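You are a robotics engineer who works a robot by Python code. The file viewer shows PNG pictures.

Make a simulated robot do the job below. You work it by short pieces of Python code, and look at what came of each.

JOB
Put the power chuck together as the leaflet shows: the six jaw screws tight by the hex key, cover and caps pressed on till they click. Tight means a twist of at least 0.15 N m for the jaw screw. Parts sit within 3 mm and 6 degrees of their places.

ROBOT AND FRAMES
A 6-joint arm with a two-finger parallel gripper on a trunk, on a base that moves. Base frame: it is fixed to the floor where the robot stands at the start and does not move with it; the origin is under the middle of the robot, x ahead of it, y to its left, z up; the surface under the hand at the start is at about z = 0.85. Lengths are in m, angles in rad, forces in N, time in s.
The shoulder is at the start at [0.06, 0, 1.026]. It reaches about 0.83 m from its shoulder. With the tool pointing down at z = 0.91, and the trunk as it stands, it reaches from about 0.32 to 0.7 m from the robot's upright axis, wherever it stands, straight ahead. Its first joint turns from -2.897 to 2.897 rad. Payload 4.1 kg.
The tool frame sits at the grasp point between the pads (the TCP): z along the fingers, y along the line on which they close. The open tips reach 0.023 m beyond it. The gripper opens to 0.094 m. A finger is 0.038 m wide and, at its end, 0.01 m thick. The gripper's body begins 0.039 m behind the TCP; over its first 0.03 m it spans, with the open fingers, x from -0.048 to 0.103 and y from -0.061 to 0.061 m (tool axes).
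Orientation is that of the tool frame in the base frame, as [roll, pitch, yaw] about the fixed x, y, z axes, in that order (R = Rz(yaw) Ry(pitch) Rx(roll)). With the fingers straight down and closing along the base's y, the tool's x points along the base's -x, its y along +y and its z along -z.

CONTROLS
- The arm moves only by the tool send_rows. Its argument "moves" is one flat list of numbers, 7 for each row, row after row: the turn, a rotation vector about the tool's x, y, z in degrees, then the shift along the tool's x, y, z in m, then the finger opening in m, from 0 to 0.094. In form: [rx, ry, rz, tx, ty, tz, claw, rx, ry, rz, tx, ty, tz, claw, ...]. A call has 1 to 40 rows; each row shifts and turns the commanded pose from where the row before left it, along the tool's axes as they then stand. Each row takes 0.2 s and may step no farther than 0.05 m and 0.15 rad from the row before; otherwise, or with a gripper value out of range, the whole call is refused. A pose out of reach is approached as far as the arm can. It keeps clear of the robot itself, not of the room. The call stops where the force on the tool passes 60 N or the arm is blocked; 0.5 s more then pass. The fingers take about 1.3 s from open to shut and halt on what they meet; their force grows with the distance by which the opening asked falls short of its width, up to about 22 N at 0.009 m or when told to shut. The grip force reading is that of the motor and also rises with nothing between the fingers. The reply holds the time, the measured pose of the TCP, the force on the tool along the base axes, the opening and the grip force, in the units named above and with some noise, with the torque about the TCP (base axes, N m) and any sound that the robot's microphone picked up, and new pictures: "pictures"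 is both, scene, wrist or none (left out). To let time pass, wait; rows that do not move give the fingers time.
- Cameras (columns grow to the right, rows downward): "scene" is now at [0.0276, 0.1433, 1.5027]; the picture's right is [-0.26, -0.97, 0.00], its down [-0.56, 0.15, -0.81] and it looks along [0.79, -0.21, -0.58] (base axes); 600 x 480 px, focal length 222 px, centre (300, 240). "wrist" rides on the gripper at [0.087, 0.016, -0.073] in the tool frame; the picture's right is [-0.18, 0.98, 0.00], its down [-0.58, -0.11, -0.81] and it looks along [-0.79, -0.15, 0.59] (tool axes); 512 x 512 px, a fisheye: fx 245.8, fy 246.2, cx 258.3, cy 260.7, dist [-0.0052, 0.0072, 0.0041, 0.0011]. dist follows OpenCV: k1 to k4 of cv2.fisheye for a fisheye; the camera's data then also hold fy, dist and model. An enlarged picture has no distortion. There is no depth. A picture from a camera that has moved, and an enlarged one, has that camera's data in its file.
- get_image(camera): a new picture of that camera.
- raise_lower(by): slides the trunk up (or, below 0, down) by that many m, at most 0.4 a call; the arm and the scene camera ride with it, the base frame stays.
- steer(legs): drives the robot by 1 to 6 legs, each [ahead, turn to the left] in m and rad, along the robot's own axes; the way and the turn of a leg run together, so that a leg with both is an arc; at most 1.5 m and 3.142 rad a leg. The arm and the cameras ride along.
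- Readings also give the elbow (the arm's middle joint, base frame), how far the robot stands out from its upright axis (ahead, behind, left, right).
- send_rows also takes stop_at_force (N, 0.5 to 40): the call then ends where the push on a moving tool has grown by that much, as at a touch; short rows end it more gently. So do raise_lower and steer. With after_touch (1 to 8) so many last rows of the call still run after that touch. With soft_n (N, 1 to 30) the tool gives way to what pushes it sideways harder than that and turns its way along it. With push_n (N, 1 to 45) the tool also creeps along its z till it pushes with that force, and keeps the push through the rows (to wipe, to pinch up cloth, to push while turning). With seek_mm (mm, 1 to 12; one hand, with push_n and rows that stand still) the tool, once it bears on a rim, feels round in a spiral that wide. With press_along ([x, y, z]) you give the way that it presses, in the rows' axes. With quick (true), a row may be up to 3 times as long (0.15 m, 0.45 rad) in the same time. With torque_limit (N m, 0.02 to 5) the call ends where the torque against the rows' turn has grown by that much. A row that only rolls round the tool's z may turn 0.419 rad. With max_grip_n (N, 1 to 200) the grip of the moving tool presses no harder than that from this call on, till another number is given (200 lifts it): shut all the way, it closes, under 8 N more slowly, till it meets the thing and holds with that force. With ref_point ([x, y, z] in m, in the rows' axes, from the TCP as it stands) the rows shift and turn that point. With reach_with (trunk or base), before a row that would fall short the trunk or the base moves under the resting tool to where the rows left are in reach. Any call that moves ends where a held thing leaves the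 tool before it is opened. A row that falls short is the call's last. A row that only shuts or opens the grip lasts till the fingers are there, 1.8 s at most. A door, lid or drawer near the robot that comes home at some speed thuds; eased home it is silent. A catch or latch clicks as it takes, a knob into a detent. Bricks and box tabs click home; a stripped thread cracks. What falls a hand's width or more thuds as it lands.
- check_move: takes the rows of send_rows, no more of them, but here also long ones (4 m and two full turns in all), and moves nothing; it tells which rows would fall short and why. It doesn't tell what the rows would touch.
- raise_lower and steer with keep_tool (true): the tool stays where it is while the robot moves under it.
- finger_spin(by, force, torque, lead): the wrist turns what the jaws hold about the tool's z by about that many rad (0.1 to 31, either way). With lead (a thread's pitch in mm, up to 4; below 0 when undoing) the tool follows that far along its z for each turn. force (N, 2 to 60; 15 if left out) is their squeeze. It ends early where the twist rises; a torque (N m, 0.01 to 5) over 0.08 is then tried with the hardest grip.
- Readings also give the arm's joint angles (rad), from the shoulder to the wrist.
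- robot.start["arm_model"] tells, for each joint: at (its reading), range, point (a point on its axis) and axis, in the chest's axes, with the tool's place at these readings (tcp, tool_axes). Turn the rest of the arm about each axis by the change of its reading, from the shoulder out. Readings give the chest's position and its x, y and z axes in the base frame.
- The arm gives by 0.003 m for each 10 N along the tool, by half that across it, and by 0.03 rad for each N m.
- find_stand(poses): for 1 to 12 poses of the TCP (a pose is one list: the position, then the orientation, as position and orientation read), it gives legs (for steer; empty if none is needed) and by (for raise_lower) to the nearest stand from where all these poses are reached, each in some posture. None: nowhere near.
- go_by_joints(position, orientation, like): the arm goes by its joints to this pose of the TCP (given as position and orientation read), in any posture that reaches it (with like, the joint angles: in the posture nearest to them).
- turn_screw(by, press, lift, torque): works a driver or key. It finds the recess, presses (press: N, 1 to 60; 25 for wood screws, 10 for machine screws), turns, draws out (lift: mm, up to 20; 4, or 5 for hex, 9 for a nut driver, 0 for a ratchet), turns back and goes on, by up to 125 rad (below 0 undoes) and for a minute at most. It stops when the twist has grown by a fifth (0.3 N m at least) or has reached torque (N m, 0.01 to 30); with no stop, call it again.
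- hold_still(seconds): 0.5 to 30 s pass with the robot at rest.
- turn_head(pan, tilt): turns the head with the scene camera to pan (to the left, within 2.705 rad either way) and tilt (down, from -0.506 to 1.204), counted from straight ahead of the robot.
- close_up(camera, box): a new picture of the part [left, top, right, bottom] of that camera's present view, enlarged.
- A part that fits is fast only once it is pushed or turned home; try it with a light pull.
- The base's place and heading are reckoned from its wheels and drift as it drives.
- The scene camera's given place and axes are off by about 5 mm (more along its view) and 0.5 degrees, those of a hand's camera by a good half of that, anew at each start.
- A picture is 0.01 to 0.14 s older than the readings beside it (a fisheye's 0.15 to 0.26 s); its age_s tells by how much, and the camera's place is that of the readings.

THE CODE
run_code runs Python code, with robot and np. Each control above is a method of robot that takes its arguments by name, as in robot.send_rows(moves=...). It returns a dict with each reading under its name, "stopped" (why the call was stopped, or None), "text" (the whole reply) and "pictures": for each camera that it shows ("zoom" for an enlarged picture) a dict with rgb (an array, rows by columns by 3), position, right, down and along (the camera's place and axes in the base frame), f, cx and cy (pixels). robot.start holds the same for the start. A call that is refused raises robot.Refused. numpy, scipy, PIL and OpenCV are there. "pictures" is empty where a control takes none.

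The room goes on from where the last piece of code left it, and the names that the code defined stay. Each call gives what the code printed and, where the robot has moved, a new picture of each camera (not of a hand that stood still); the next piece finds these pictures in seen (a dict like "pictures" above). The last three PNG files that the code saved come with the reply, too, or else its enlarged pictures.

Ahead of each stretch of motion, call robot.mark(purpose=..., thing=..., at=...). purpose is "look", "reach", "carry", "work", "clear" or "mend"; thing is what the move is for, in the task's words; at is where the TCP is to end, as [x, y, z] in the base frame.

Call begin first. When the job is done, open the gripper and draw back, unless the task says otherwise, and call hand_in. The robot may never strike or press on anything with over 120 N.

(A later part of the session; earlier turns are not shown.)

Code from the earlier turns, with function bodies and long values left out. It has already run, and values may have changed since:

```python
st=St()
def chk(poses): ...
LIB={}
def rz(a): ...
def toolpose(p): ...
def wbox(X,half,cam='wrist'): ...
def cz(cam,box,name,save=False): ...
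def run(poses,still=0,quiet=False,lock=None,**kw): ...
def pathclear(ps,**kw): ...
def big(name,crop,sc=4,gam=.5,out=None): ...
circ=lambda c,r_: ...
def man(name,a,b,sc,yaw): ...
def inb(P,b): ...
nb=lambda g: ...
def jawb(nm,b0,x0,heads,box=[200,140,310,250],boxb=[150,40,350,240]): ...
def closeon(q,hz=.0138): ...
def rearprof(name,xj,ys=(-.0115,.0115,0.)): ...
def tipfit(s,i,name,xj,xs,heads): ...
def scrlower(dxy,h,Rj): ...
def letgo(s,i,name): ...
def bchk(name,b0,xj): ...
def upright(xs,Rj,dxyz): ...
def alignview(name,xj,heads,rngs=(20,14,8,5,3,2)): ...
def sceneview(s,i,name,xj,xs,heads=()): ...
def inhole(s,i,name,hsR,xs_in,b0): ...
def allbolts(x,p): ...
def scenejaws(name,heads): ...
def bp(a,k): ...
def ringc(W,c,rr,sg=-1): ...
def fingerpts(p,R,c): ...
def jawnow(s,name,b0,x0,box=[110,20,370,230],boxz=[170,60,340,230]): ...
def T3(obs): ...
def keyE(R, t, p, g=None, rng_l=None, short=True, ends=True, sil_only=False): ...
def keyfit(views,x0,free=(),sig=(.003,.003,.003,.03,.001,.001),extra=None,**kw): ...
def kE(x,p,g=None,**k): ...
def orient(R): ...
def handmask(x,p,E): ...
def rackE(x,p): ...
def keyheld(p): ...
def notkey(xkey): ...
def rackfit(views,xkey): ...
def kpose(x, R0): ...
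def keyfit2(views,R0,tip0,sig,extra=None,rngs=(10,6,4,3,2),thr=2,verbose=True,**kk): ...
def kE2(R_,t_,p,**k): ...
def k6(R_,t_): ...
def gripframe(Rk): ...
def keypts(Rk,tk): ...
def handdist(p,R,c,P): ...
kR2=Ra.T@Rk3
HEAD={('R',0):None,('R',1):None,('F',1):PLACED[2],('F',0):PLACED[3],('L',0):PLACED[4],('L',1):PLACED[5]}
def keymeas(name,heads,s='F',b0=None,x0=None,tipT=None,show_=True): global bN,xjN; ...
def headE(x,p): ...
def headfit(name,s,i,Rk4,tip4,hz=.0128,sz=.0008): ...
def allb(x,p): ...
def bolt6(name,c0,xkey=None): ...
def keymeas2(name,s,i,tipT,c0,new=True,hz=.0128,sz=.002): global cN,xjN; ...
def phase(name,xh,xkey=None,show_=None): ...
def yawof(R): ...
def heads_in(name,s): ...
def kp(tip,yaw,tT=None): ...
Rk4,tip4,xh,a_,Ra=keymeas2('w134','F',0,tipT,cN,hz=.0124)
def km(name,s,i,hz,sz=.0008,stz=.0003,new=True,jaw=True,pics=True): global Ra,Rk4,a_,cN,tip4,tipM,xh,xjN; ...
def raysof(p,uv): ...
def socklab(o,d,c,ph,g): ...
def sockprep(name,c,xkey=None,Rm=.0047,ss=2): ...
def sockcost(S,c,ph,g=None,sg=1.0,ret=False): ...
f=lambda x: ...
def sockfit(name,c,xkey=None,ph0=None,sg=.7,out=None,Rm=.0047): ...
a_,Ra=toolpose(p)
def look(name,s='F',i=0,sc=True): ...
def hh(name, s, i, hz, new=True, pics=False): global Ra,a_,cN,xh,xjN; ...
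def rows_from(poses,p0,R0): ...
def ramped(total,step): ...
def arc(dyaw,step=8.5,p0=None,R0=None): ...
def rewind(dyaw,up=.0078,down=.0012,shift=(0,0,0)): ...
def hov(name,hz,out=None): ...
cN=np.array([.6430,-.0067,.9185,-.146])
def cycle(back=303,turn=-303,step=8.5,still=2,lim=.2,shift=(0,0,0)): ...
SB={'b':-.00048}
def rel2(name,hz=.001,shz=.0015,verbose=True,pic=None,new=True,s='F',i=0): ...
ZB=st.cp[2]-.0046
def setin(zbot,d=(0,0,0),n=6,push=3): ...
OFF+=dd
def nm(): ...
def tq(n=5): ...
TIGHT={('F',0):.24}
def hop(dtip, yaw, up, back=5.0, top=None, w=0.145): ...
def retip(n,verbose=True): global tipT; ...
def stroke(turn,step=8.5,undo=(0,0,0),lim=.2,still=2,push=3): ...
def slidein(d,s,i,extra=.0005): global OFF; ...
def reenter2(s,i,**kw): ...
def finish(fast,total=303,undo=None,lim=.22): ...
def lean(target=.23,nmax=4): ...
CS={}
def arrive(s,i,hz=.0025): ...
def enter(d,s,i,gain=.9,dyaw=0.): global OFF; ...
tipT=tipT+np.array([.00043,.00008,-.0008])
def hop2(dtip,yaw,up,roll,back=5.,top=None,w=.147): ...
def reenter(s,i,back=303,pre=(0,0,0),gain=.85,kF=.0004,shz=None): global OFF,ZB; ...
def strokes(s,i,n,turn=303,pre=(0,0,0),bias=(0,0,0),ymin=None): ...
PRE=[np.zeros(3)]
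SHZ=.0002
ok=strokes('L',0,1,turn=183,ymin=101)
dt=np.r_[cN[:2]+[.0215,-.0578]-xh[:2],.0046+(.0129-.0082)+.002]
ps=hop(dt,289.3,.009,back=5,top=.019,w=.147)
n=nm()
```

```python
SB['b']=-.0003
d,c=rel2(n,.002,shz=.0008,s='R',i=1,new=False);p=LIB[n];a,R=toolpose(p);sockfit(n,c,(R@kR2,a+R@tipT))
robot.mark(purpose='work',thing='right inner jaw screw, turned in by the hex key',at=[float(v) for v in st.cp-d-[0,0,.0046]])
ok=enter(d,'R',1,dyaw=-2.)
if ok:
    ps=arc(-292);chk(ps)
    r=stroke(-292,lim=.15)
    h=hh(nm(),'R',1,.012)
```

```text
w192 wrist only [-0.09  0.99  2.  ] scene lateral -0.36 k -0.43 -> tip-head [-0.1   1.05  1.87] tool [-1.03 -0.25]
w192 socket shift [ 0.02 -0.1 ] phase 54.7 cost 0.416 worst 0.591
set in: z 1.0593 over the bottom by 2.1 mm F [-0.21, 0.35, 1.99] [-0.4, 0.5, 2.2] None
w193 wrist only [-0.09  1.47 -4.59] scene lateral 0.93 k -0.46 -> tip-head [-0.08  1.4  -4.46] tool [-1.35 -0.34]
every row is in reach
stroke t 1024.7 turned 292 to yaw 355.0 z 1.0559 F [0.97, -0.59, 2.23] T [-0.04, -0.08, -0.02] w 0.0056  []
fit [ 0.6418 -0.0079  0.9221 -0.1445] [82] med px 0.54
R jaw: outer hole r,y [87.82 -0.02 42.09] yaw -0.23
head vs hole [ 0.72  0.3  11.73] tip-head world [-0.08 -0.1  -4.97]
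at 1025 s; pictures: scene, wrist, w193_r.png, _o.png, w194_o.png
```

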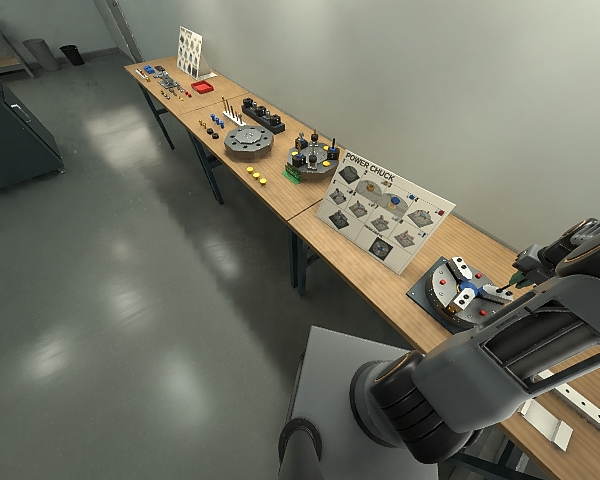

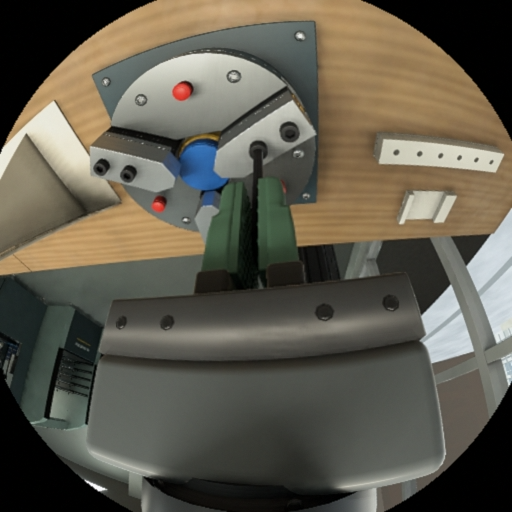

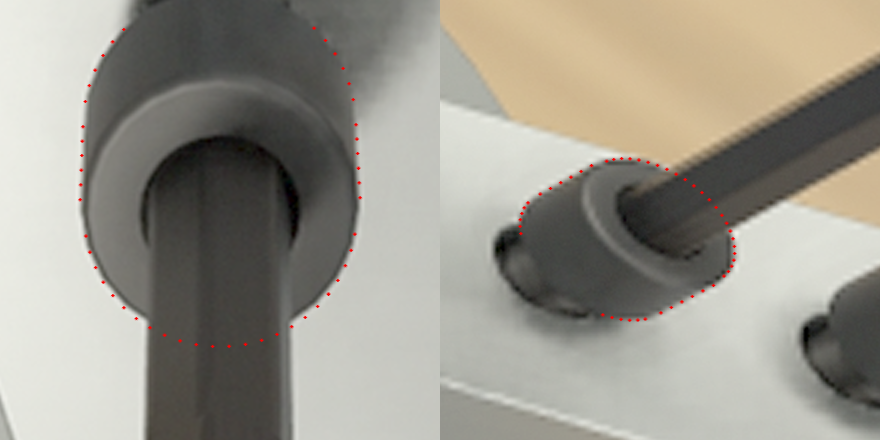

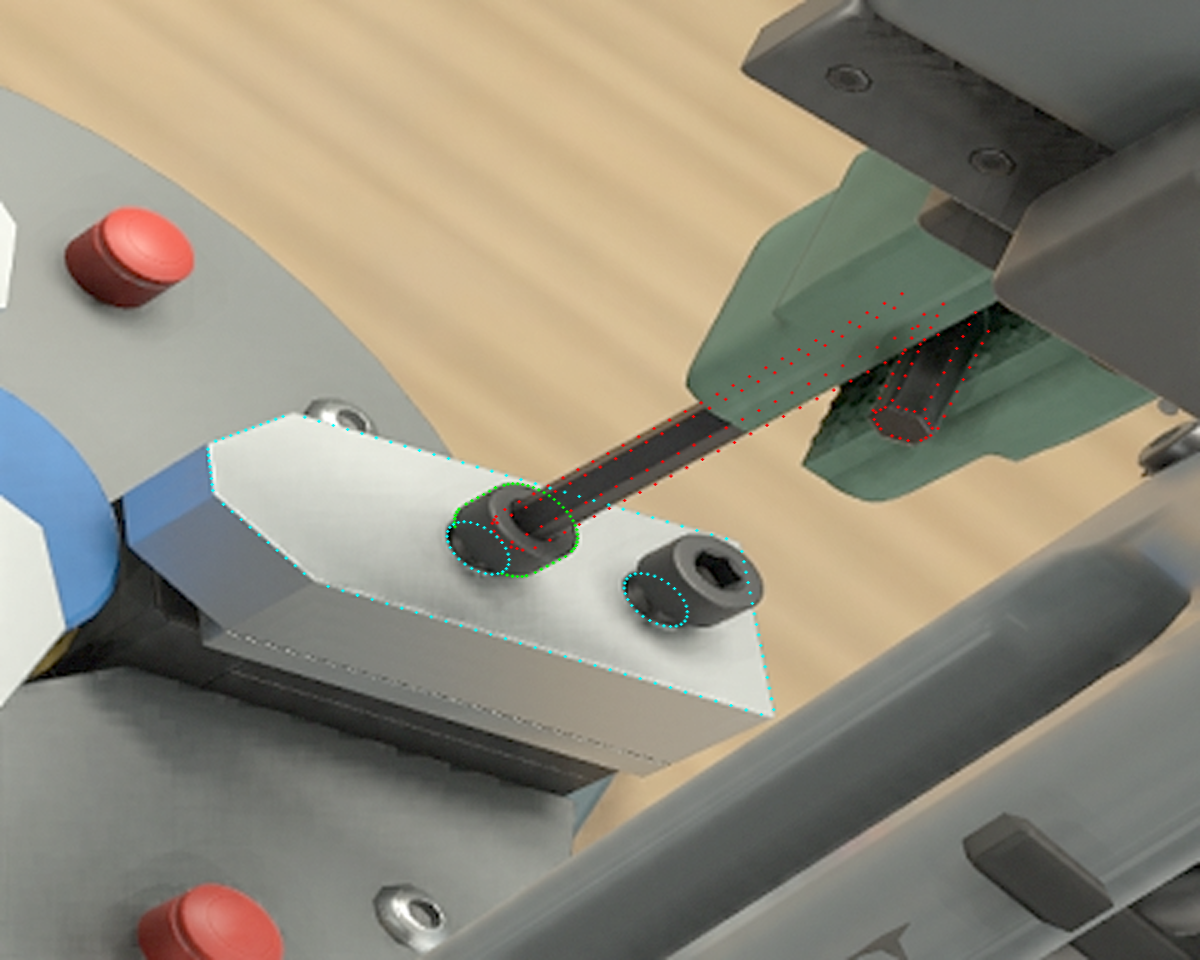

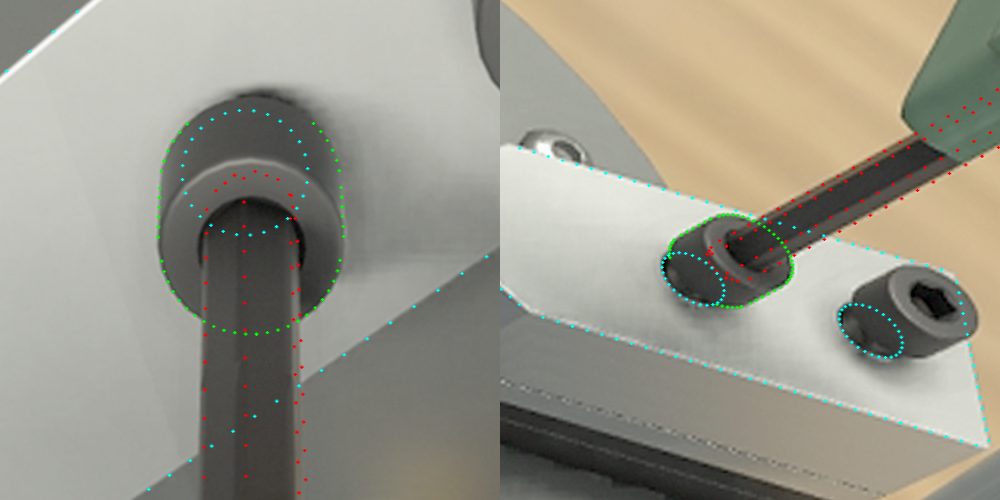

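```python
SB['b']=-.0003;SHZ=.0004
ok=strokes('R',1,3,turn=303,pre=(-.0002,-.0002,0))
if ok: h=hh(nm(),'R',1,.0087)
```

```text
w195 wrist only [-0.5  -0.93  1.7 ] scene lateral -0.55 k -0.40 -> tip-head [-0.57 -0.7   1.24] tool [0.34 0.83]
set in: over the old bottom by -0.3 mm F [-0.19, 0.07, 0.73]  perm [ 0.39 -0.24] OFF [0.29 0.4 ] tipT [ 1.47  0.29 85.  ]
stroke t 1038.6 turned 303 to yaw 355.0 z 1.0540 F [-0.06, 0.36, 3.43] T [0.0, -0.03, 0.0] w 0.0056  []
w196 wrist only [-0.65  1.51  1.7 ] scene lateral -0.17 k -0.38 -> tip-head [-0.62  1.4   1.93] tool [-1.53 -0.12]
set in: over the old bottom by 0.4 mm F [-0.51, -0.05, 0.81]  perm [-0.02  0.14] OFF [ 0.57 -1.09] tipT [ 1.4   0.28 85.  ]
stroke t 1052.6 turned 303 to yaw 354.7 z 1.0542 F [0.27, -0.29, 3.04] T [0.0, 0.0, 0.02] w 0.0056  []
w197 wrist only [ 0.3  -1.21  1.7 ] scene lateral -0.00 k -0.39 -> tip-head [ 0.38 -1.49  2.23] tool [1.49 0.36]
set in: over the old bottom by -1.7 mm F [-0.15, 0.16, 0.93]  perm [ 0.11 -0.12] OFF [-0.02  0.81] tipT [ 1.38  0.28 85.  ]
stroke t 1066.6 turned 303 to yaw 354.6 z 1.0532 F [0.83, -0.26, 3.04] T [-0.07, -0.08, -0.03] w 0.0056  []
fit [ 0.6415 -0.0072  0.9228 -0.1455] [84] med px 0.6
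R jaw: outer hole r,y [87.82  0.08 42.  ] yaw -0.59
head vs hole [-0.44 -0.25  8.72] tip-head world [-0.16  0.06 -5.23]
at 1067 s; pictures: scene, wrist, _o.png, w198_o.png
```

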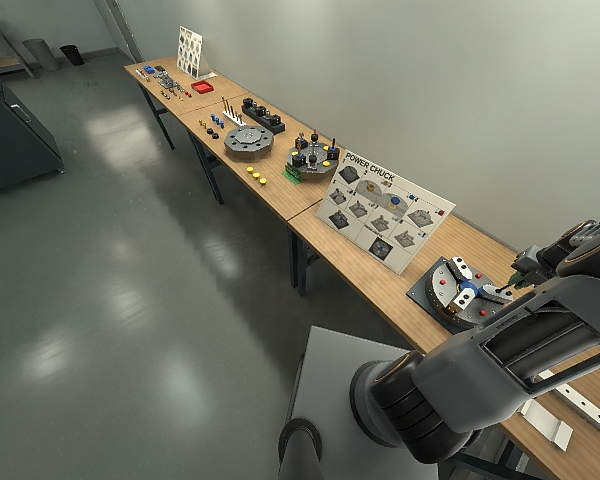

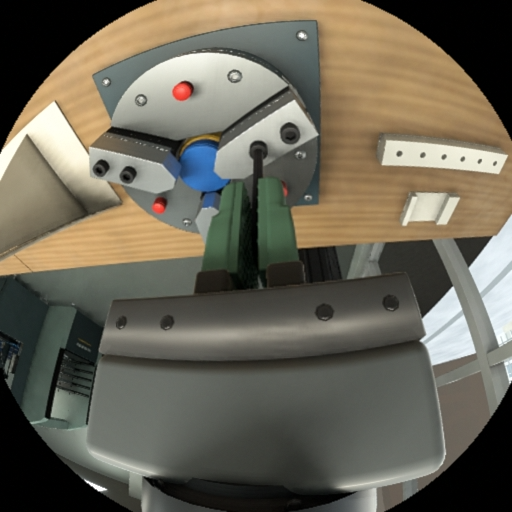

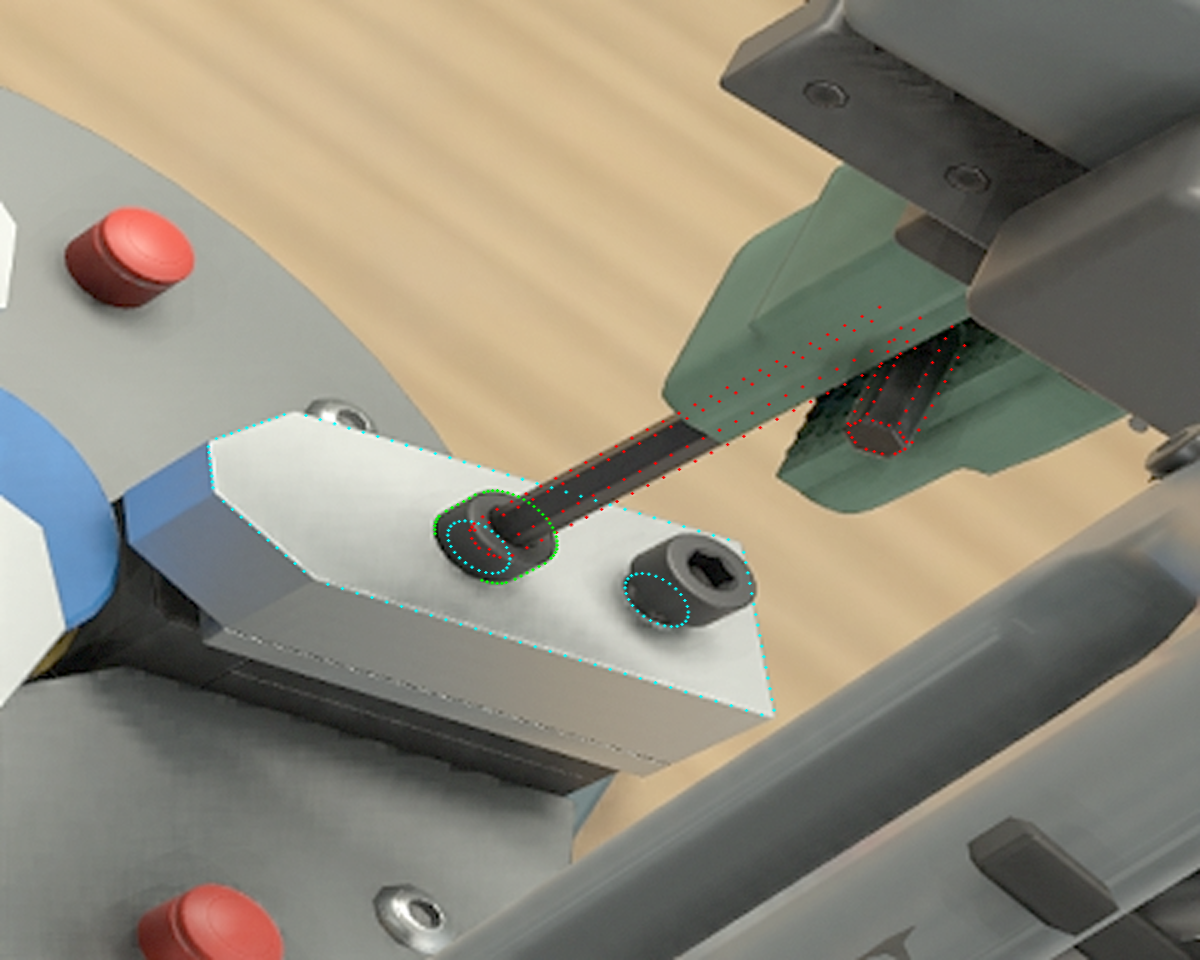

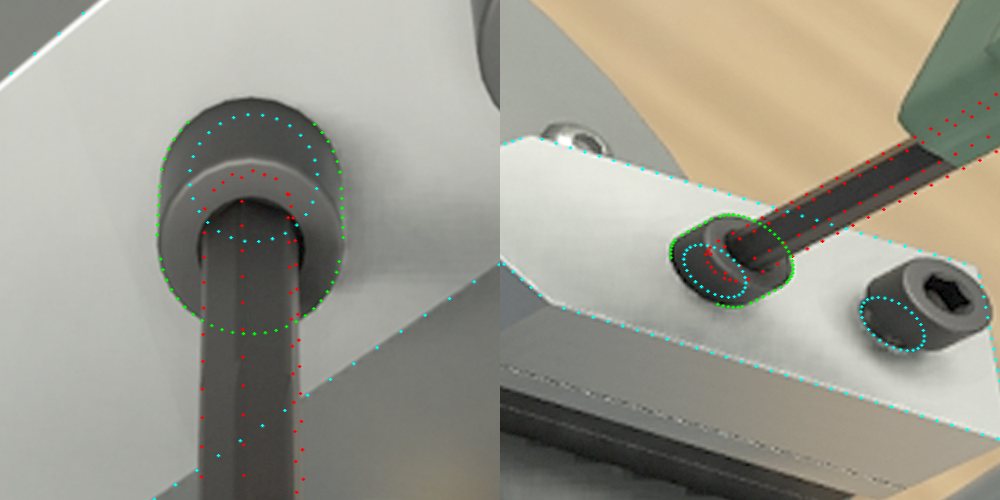

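```python
if reenter2('R',1,pre=(0,0,0)):
    r=finish(215)
    if r['stopped']: TIGHT[('R',1)]=lean()
    h=hh(nm(),'R',1,.0081)
```

```text
w199 wrist only [-0.74 -0.17  1.7 ] scene lateral -0.18 k -0.39 -> tip-head [-0.71 -0.28  1.92] tool [-0.09  0.76]
set in: over the old bottom by -0.6 mm F [-0.19, 0.02, 0.97]  perm [ 0.33 -0.1 ] OFF [0.6  0.24] tipT [ 1.36  0.34 85.  ]
stroke t 1078.3 turned 215 to yaw 82.8 z 1.0530 F [1.5, 1.1, 3.4] T [-0.03, -0.1, 0.08] w 0.0056  []
stroke t 1084.4 turned 60 to yaw 22.9 z 1.0527 F [0.6, 0.3, 0.4] T [-0.01, 0.03, 0.06] w 0.0057 stopped in row 17: the torque grew by the amount asked; the commanded pose is now the measured one []
lean 3.0 yaw 20.31 T [-0.09, 0.14, 0.27] F [2.23, 0.32, 0.47] w 0.0057 
fit [ 0.6414 -0.0068  0.9207 -0.1459] [85] med px 0.6
R jaw: outer hole r,y [88.   -0.95 43.32] yaw -1.28
head vs hole [0.4  0.18 8.58] tip-head world [-0.29  0.13 -4.9 ]
at 1086 s; pictures: scene, wrist, _o.png, w200_o.png
```

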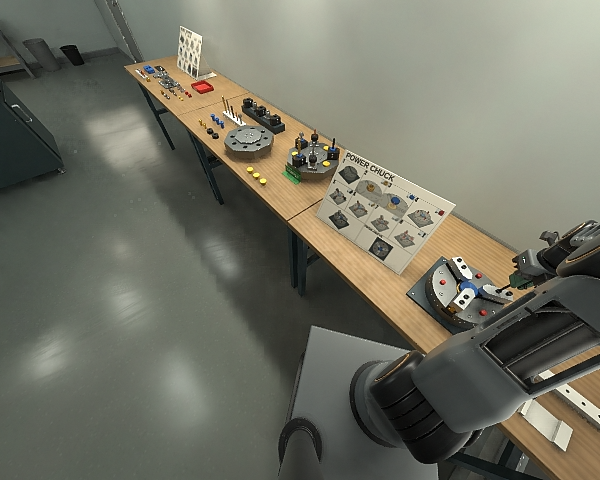

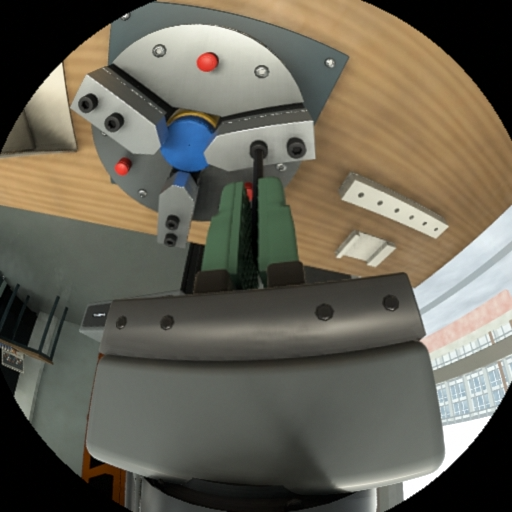

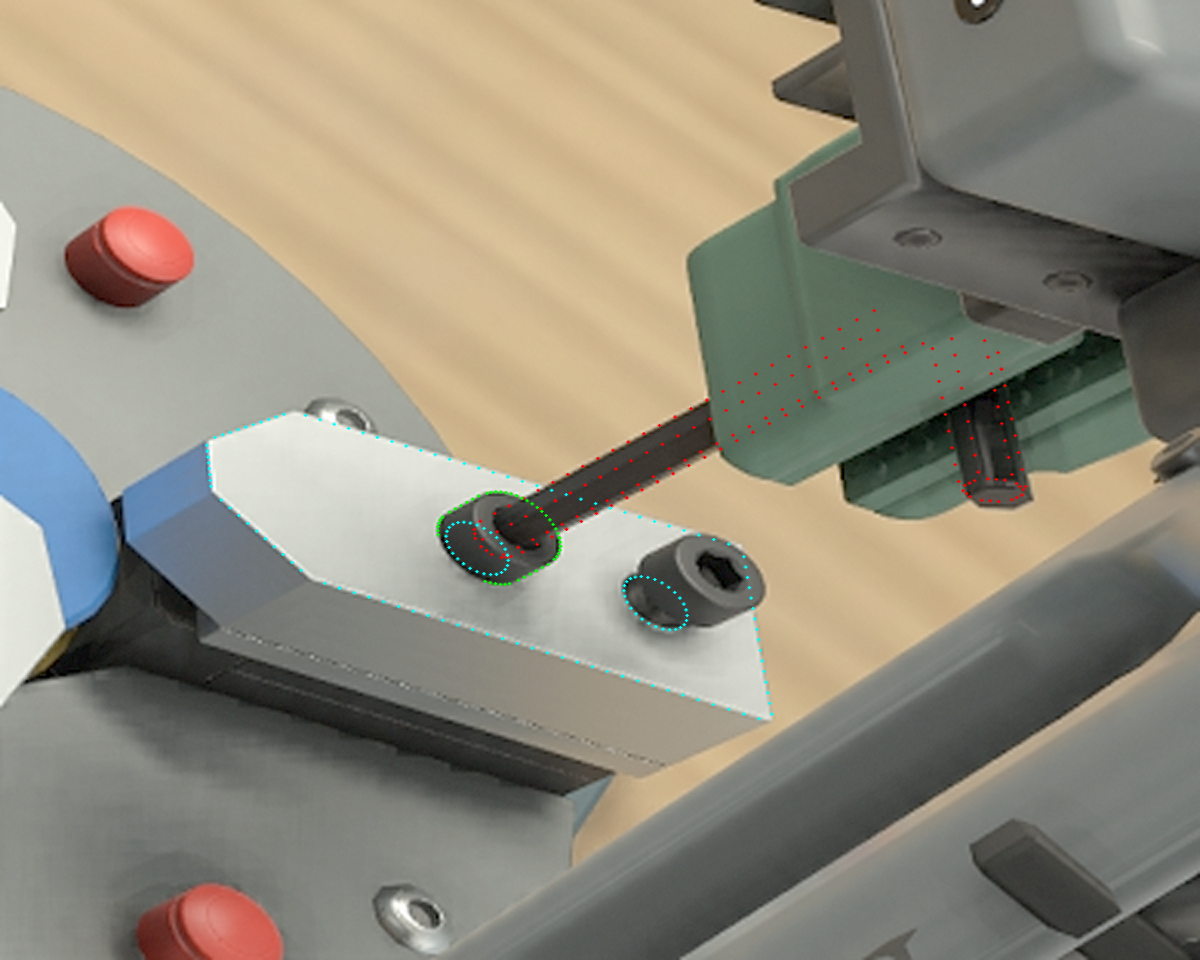

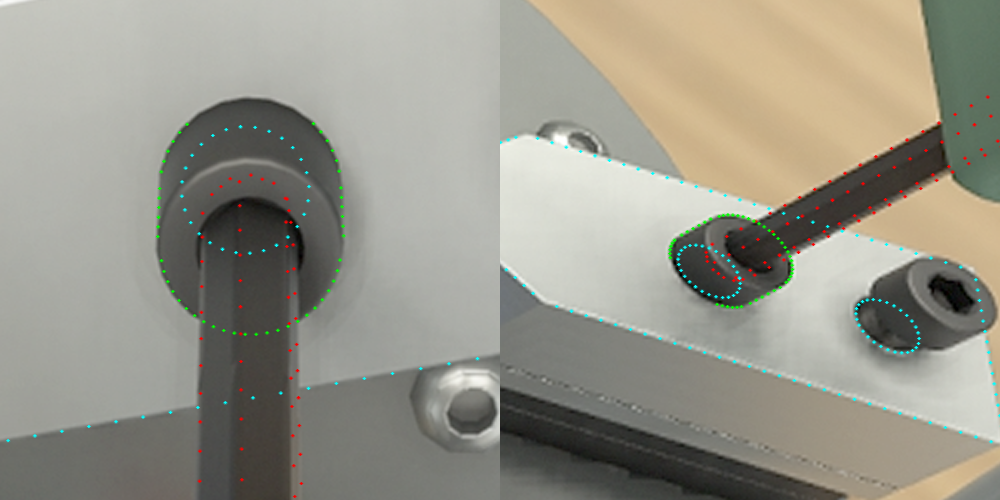

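```python
uj=rz(xjN[3])[:,0];print(uj)
dt=np.r_[uj[:2]*.0259,.0046+(.0132-.0083)+.002]
ps=hop2(dt,286.3,.009,150);print(len(ps));chk(ps[:40]);pathclear(ps)
robot.mark(purpose='carry',thing='hex key to the right outer jaw screw',at=[float(v) for v in ps[-1][0]])
r=run(ps,still=3,pictures='none')
d,kv=arrive('R',0,.002)
```

```text
[ 0.3479 -0.9375 -0.    ]
29
every row is in reach
min clearance (0.139, 'cam') ik err 0.0 end q [ 0.79  0.58  0.    1.57  0.    0.99 -2.17]
t 1092.3 p [ 0.6729 -0.0876  1.0641] yaw 286.31 z-axis [ 0.0006  0.0025 -1.    ] F [0.9, -0.7, -0.5] T [0.0, -0.01, -0.03] w 0.0054 gf 21.8  
   > mean force: [0.19, 0.02, -0.12]
   cam-cmd [-0.1 -0.5  0.4] tcp-cmd [-0.2  0.2 -0.9] deg [ 0.14 -0.03  0.01] q [0.785, 0.579, 0.0, 1.567, 0.002, 0.993, -2.168] chest z 1.1533
tip in tool [ 1.86  0.29 85.  ] was [ 1.36  0.34 85.  ] twist 6.6
w201 wrist only [-0.91 -0.2   2.  ] scene lateral -0.16 k -0.44 -> tip-head [-0.9  -0.35  2.29] tool [0.08 0.96]
w201 socket shift [ 0.03 -0.1 ] phase 51.4 cost 0.541 worst 0.989
key vertex 52.897904728969706
at 1092 s; pictures: scene, wrist, w201_r.png
```

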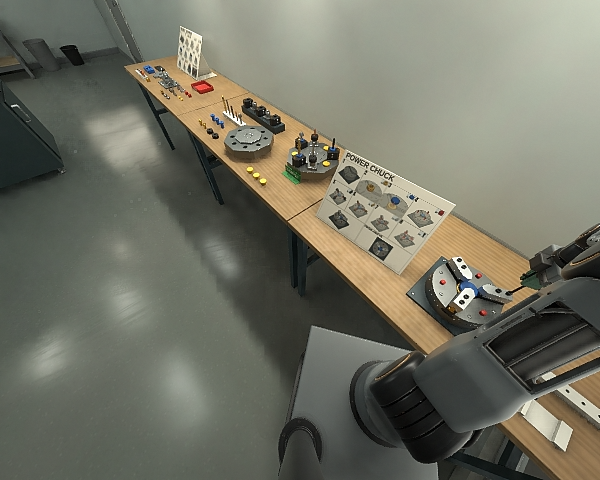

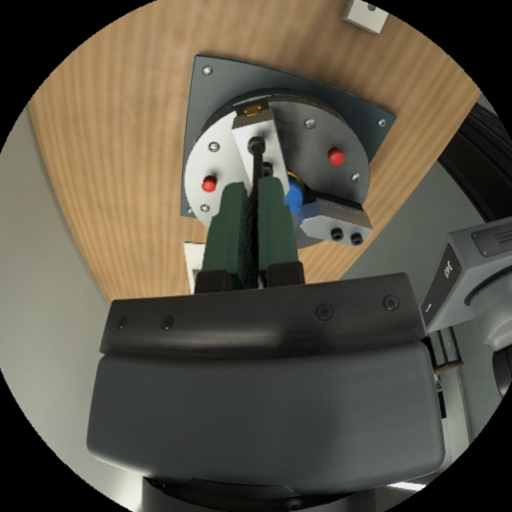

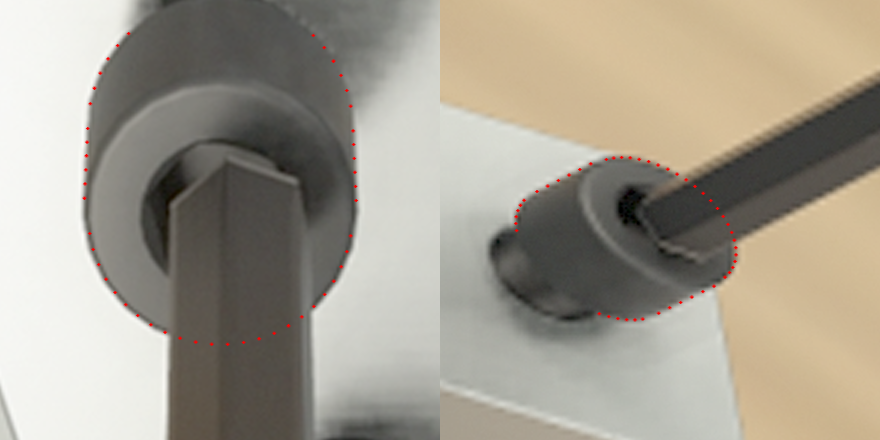

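```python
robot.mark(purpose='work',thing='right outer jaw screw, turned in by the hex key',at=[float(v) for v in st.cp-d-[0,0,.0046]])
ok=enter(d,'R',0,dyaw=-1.8,gain=.8);SB['b']=-.0003
if ok:
    ps=arc(-291);chk(ps)
    r=stroke(-291,lim=.15)
    if not r['stopped']: ok=strokes('R',0,3,turn=303)
    if ok: h=hh(nm(),'R',0,.0091)
```

```text
set in: z 1.0616 over the bottom by 4.4 mm F [0.62, 0.33, 3.11] [-0.1, 1.4, 2.5] None
w202 wrist only [-0.15  0.12 -0.  ] scene lateral -0.30 k -0.46 -> tip-head [-0.15  0.12 -0.  ] tool [-0.15  0.11]
at 1094 s; pictures: scene, wrist, w202_r.png
```

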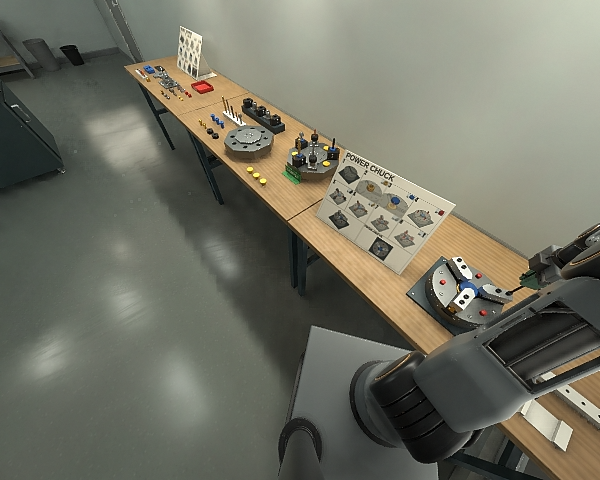

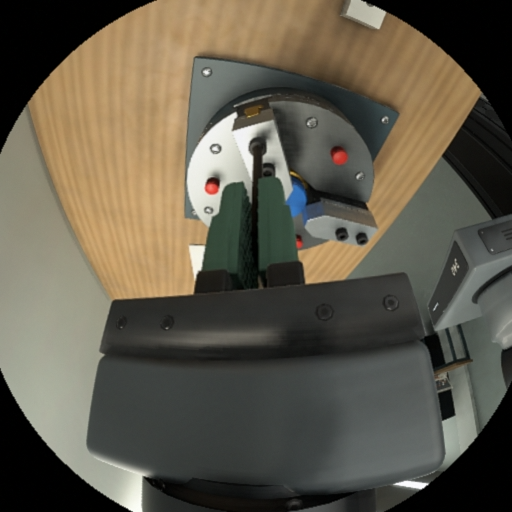

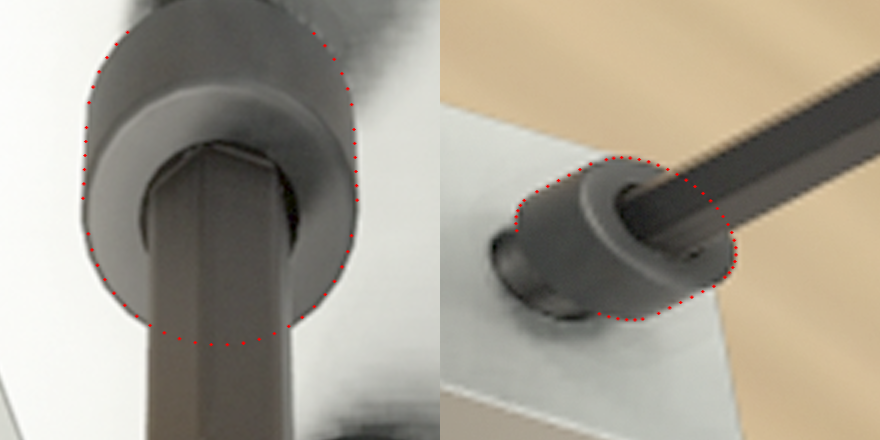

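```python
ZB=st.cp[2]-.0042;dd=np.array([.00035,.0002,0]);tip=st.cp+st.cR@tipT+dd
ps=[(tip-R@tipT,R,0.) for R in [st.cR@rz(-np.radians(a)) for a in (0,2,3,0,-3,-3)]]
r=run(ps,still=3,push_n=4.5,pictures='none')
print('over bottom',(st.cp[2]-ZB)*1e3)
d,c=rel2(nm(),-(.0046-max(0,st.cp[2]-ZB)),shz=.0001,s='R',i=0,pic=True)
```

```text
t 1096.2 p [ 0.673  -0.0862  1.0573] yaw 281.46 z-axis [ 0.002  -0.0041 -1.    ] F [0.0, -1.2, 2.8] T [0.05, 0.02, 0.02] w 0.0054 gf 21.7  
   > mean force: [-0.4, -0.39, 3.29]
   cam-cmd [-0.5 -0.1 -5. ] tcp-cmd [ 0.5  0.6 -3.7] deg [-0.28 -0.1  -0.04] q [0.78, 0.593, 0.0, 1.569, -0.005, 0.979, -2.073] chest z 1.1533
over bottom -0.16104950333906132
w203 wrist only [-0.06  0.33 -4.61] scene lateral -0.04 k -0.47 -> tip-head [-0.06  0.28 -4.5 ] tool [-0.31  0.  ]
at 1096 s; pictures: scene, wrist, w203_r.png
```

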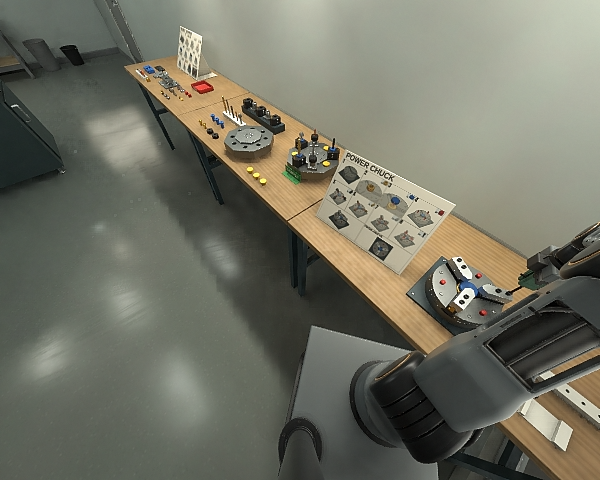

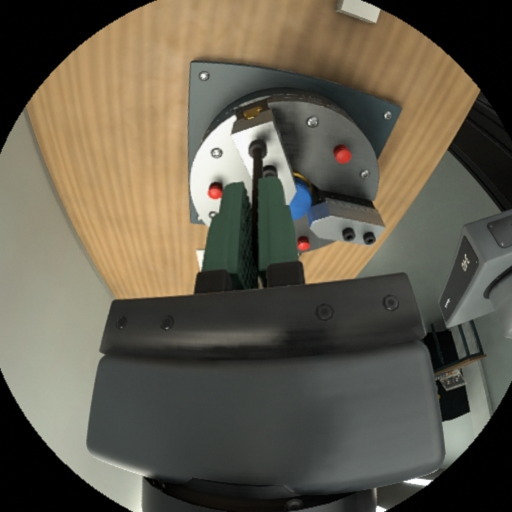

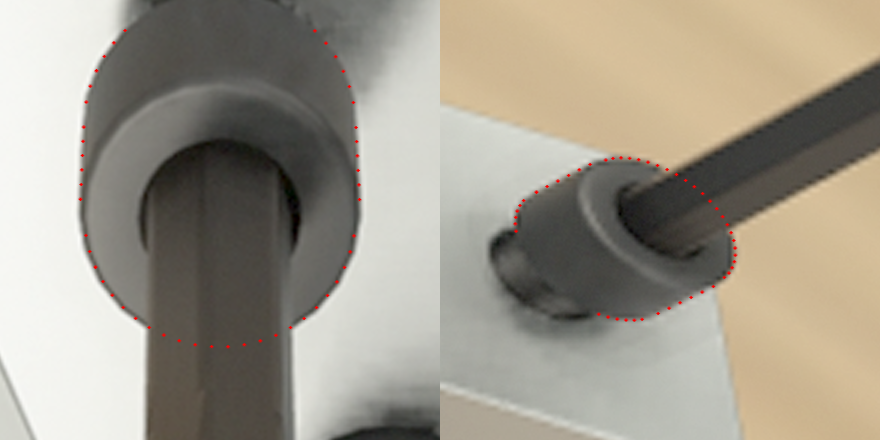

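```python
ps=arc(-288);chk(ps)
r=stroke(-288,lim=.15);ok=False
if not r['stopped']: ok=strokes('R',0,3,turn=303)
if ok: h=hh(nm(),'R',0,.0091)
```

```text
every row is in reach
stroke t 1103.8 turned 288 to yaw 353.0 z 1.0559 F [1.57, -0.86, 3.28] T [-0.13, -0.1, 0.01] w 0.0054  []
w204 wrist only [-0.29  0.73  1.7 ] scene lateral 0.10 k -0.38 -> tip-head [-0.19  0.37  2.42] tool [-0.42  0.  ]
set in: over the old bottom by 0.4 mm F [-0.34, -0.1, 1.04]  perm [ 0.63 -0.34] OFF [ 0.16 -0.32] tipT [ 1.92  0.25 85.  ]
stroke t 1117.8 turned 303 to yaw 353.3 z 1.0552 F [1.6, -0.99, 2.66] T [-0.14, -0.12, 0.02] w 0.0054  []
w205 wrist only [-0.16  0.01  1.7 ] scene lateral -0.54 k -0.38 -> tip-head [-0.22  0.23  1.25] tool [-0.3   0.09]
set in: over the old bottom by 2.9 mm F [0.09, 0.23, 3.06]  perm [ 0.64 -0.4 ] OFF [ 0.27 -0.36] tipT [ 2.54  0.39 85.  ]
w206 wrist only [ 0.18 -1.01 -0.01] scene lateral -1.26 k -0.39 -> tip-head [ 0.14 -0.85 -0.33] tool [0.82 0.25]
slid [-0.22  1.34  0.  ] over the bottom by 5.4 mm F [0.0, -1.69, 2.19] [0.1, -0.5, 2.5] None
w207 wrist only [ 0.18 -0.88 -0.01] scene lateral -1.32 k -0.39 -> tip-head [ 0.13 -0.71 -0.35] tool [0.69 0.2 ]
slid [-0.22  1.2   0.  ] over the bottom by 5.4 mm F [-0.24, -1.95, 2.53] [-0.1, -2.3, 2.3] None
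w208 wrist only [ 0.    0.55 -0.01] scene lateral -0.35 k -0.38 -> tip-head [-0.    0.56 -0.02] tool [-0.5  -0.25]
slid [ 0.   -1.06  0.  ] over the bottom by 5.4 mm F [-0.24, -0.29, 2.23] [-0.1, 0.2, 2.1] None
w209 wrist only [-0.28  0.45 -0.  ] scene lateral -0.47 k -0.38 -> tip-head [-0.29  0.48 -0.06] tool [-0.56  0.05]
entry failed
at 1129 s; pictures: scene, wrist, w207_r.png, w208_r.png, w209_r.png
```

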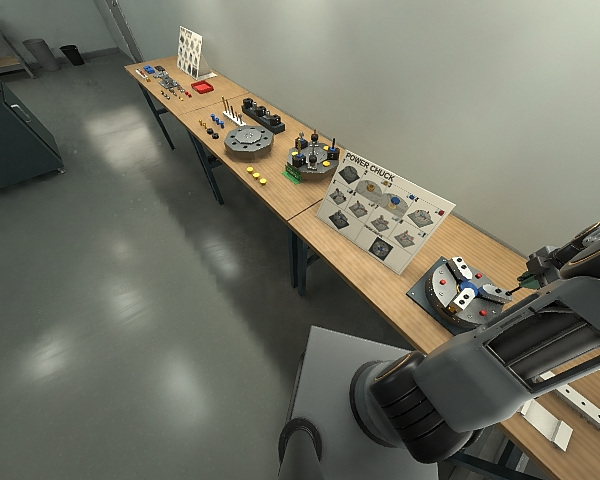

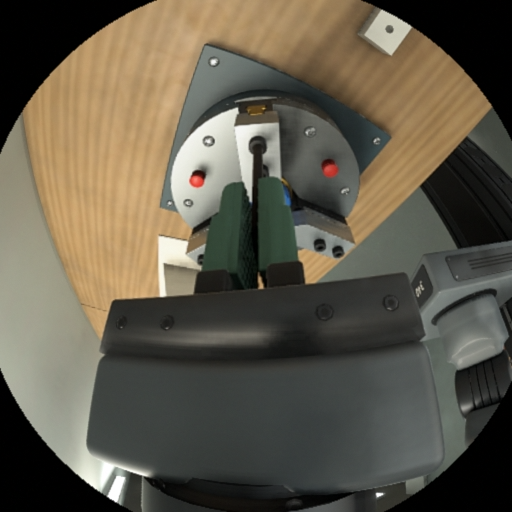

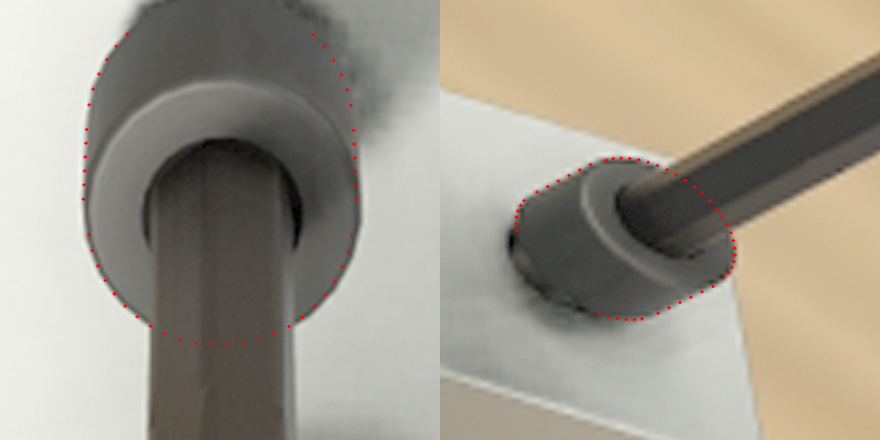

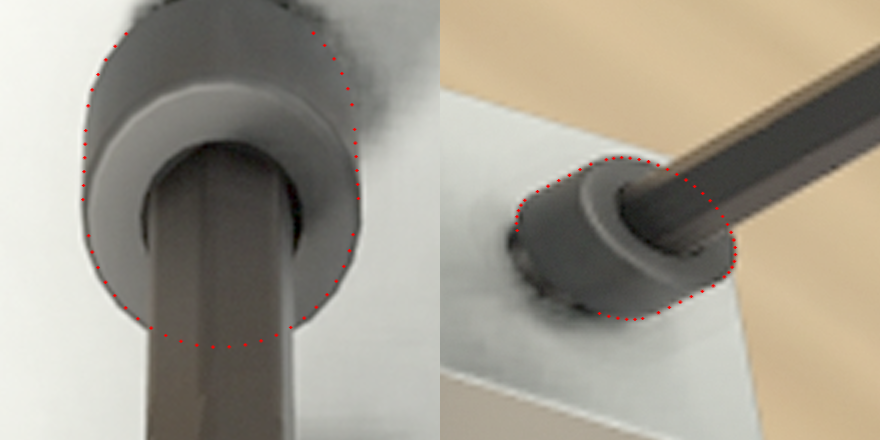

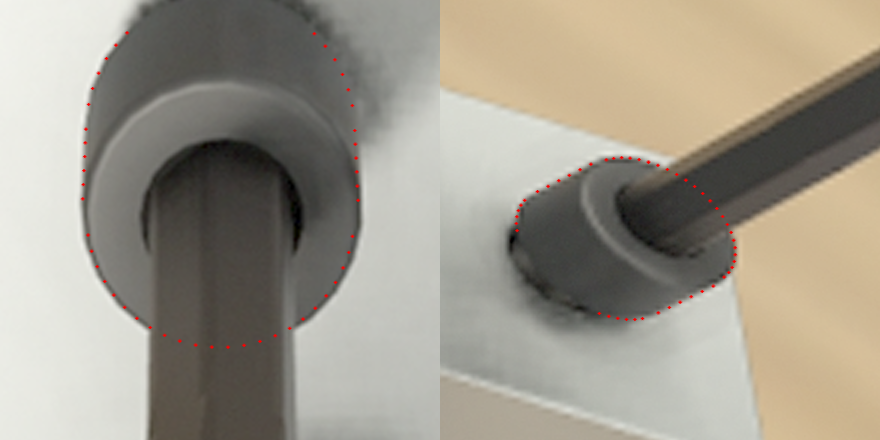

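```python
def rock(ZB):
    F=np.array(st.r.get('mean force') or [0,0,0.]);dd=np.r_[np.clip(F[:2]*.0004,-.0005,.0005),0];tip=st.cp+st.cR@tipT+dd
    ps=[(tip-R@tipT,R,0.) for R in [st.cR@rz(-np.radians(a)) for a in (1,2,0,-2,-3,-3)]]
    r=run(ps,still=3,push_n=4.5,pictures='none',quiet=True);gap=st.cp[2]-ZB
    print('rocked: over the bottom by %.1f mm'%(gap*1e3),'F',r.get('mean force'),r['stopped'] or '');return gap<.0015
print(ZB,st.cp)
ok=rock(1.0551)
d,c=rel2(nm(),-.0046,shz=.0001,s='R',i=0,pic=True)
h=hh(nm(),'R',0,.0111)
```

```text
1.055203864212679 [ 0.6726 -0.0849  1.0589]
rocked: over the bottom by 2.5 mm F [0.06, 0.08, 4.23] 
w210 wrist only [-0.85  2.5  -4.59] scene lateral 1.24 k -0.41 -> tip-head [-0.79  2.23 -4.06] tool [-2.34 -0.15]
fit [ 0.6405 -0.0067  0.921  -0.1556] [85] med px 0.43
R jaw: outer hole r,y [88.38  0.64 42.93] yaw -0.73
head vs hole [ 0.42  0.39 11.06] tip-head world [-0.76  1.1  -2.34]
at 1131 s; pictures: scene, wrist, w210_r.png, _o.png, w211_o.png
```

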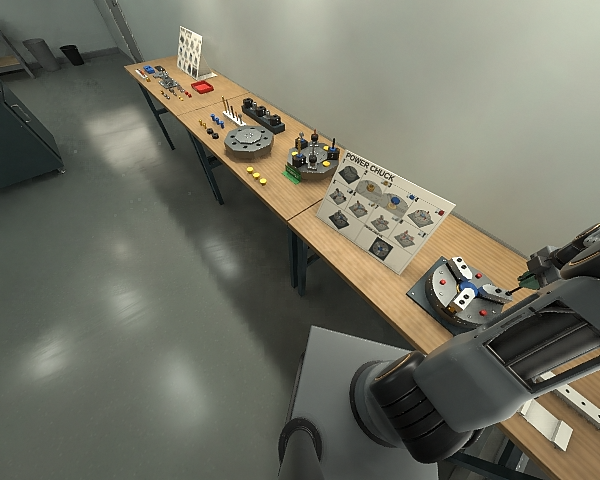

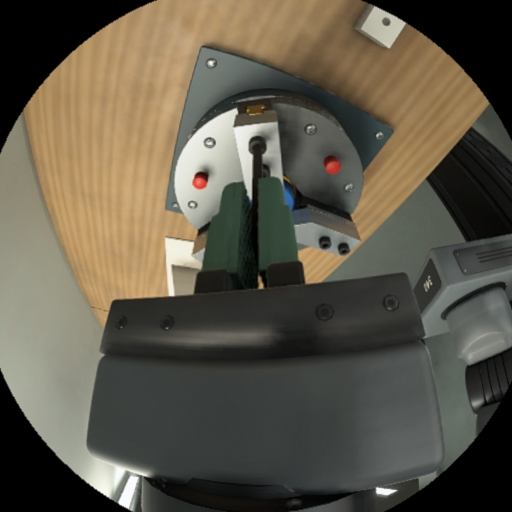

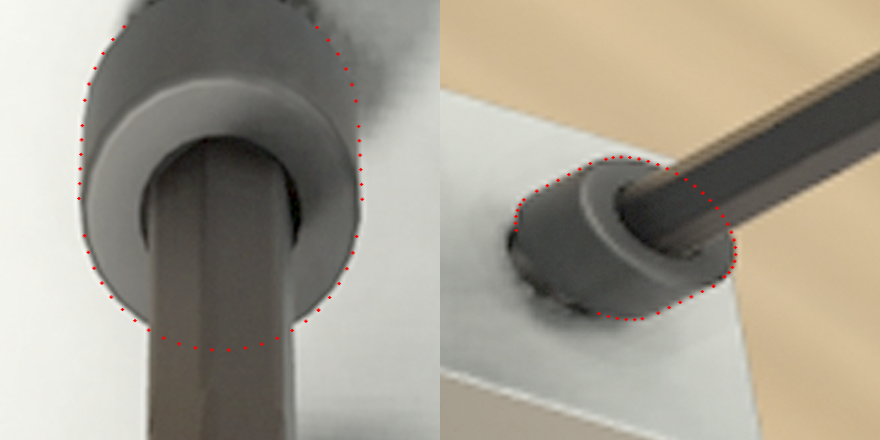

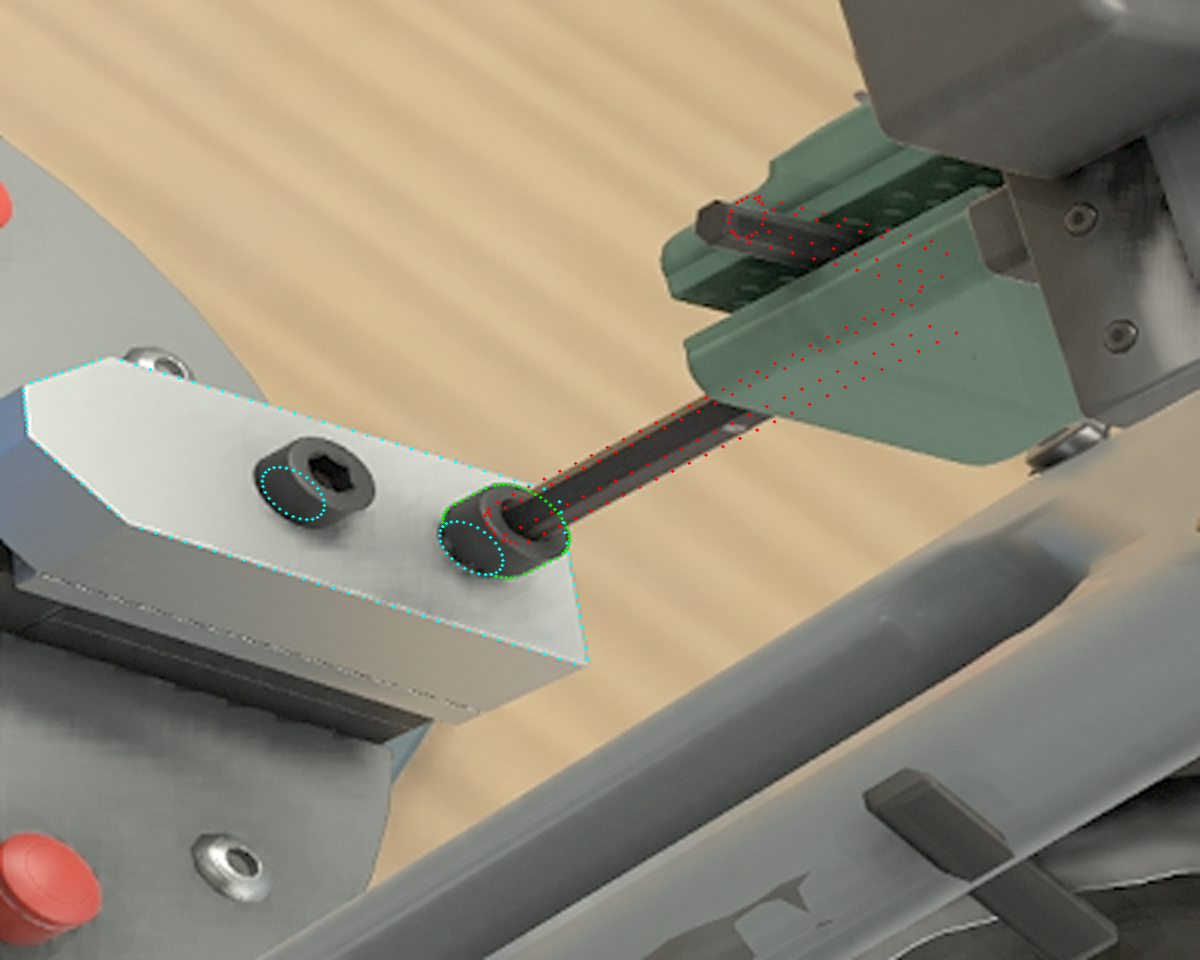

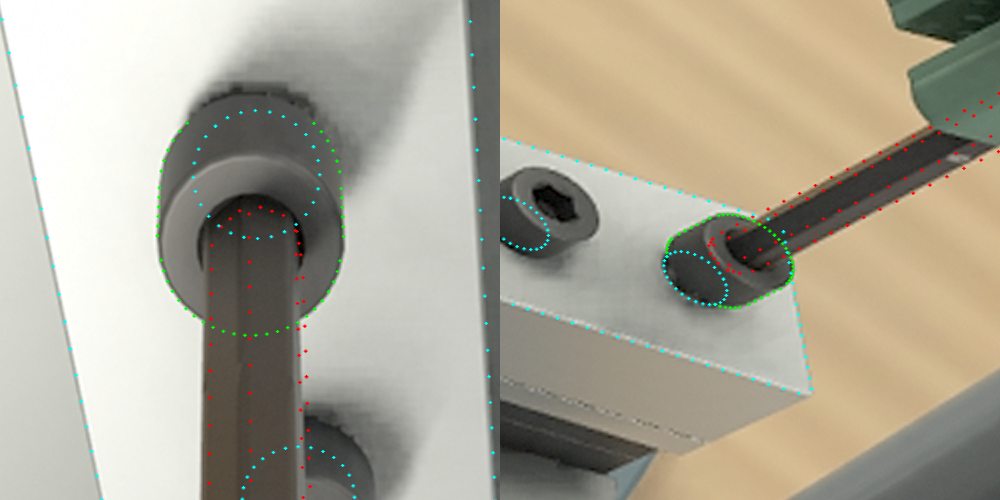

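```python
t_now=(xh-[0,0,.00234]-a_)@Ra;print('tip in tool now',t_now*1e3)
tipT=np.array([t_now[0],tipT[1],tipT[2]])
y0=yawof(st.cR);turn=y0+7;tip=st.cp+st.cR@tipT;ps=[]
for u in ramped(turn,8.3):
    y=y0-turn*u;tx=np.interp(-y,[-250,-170,-140],[tipT[0],.0002,.0012]);R=st.cR@rz(np.radians(turn*u));ps.append((tip-R@np.array([tx,tipT[1],tipT[2]]),R,0.))
print(len(ps),y0);chk(ps)
r=run(ps,still=2,push_n=3,torque_limit=.15,pictures='none')
tipT[0]=.0012
h=hh(nm(),'R',0,.0101)
```

```text
tip in tool now [ 3.8473  0.135  84.9906]
38 293.4220642690386
every row is in reach
t 1139.4 p [ 0.6729 -0.0877  1.0577] yaw 352.89 z-axis [ 0.0029  0.0031 -1.    ] F [0.1, 0.3, 2.3] T [-0.01, -0.01, -0.01] w 0.0054 gf 22.1  
   > mean force: [-0.24, 0.32, 3.18]
   cam-cmd [0.8 1.  0.3] tcp-cmd [ 1.1  1.7 -0.1] deg [ 0.2  -0.11 -0.11] q [0.789, 0.59, 0.0, 1.574, 0.002, 0.976, 2.95] chest z 1.1533
fit [ 0.6422 -0.0062  0.9225 -0.1454] [68] med px 0.49
R jaw: outer hole r,y [87.61  0.32 43.15] yaw -1.21
head vs hole [ 0.48  0.25 10.14] tip-head world [-0.98 -0.2  -3.04]
at 1139 s; pictures: scene, wrist, _o.png, w212_o.png
```

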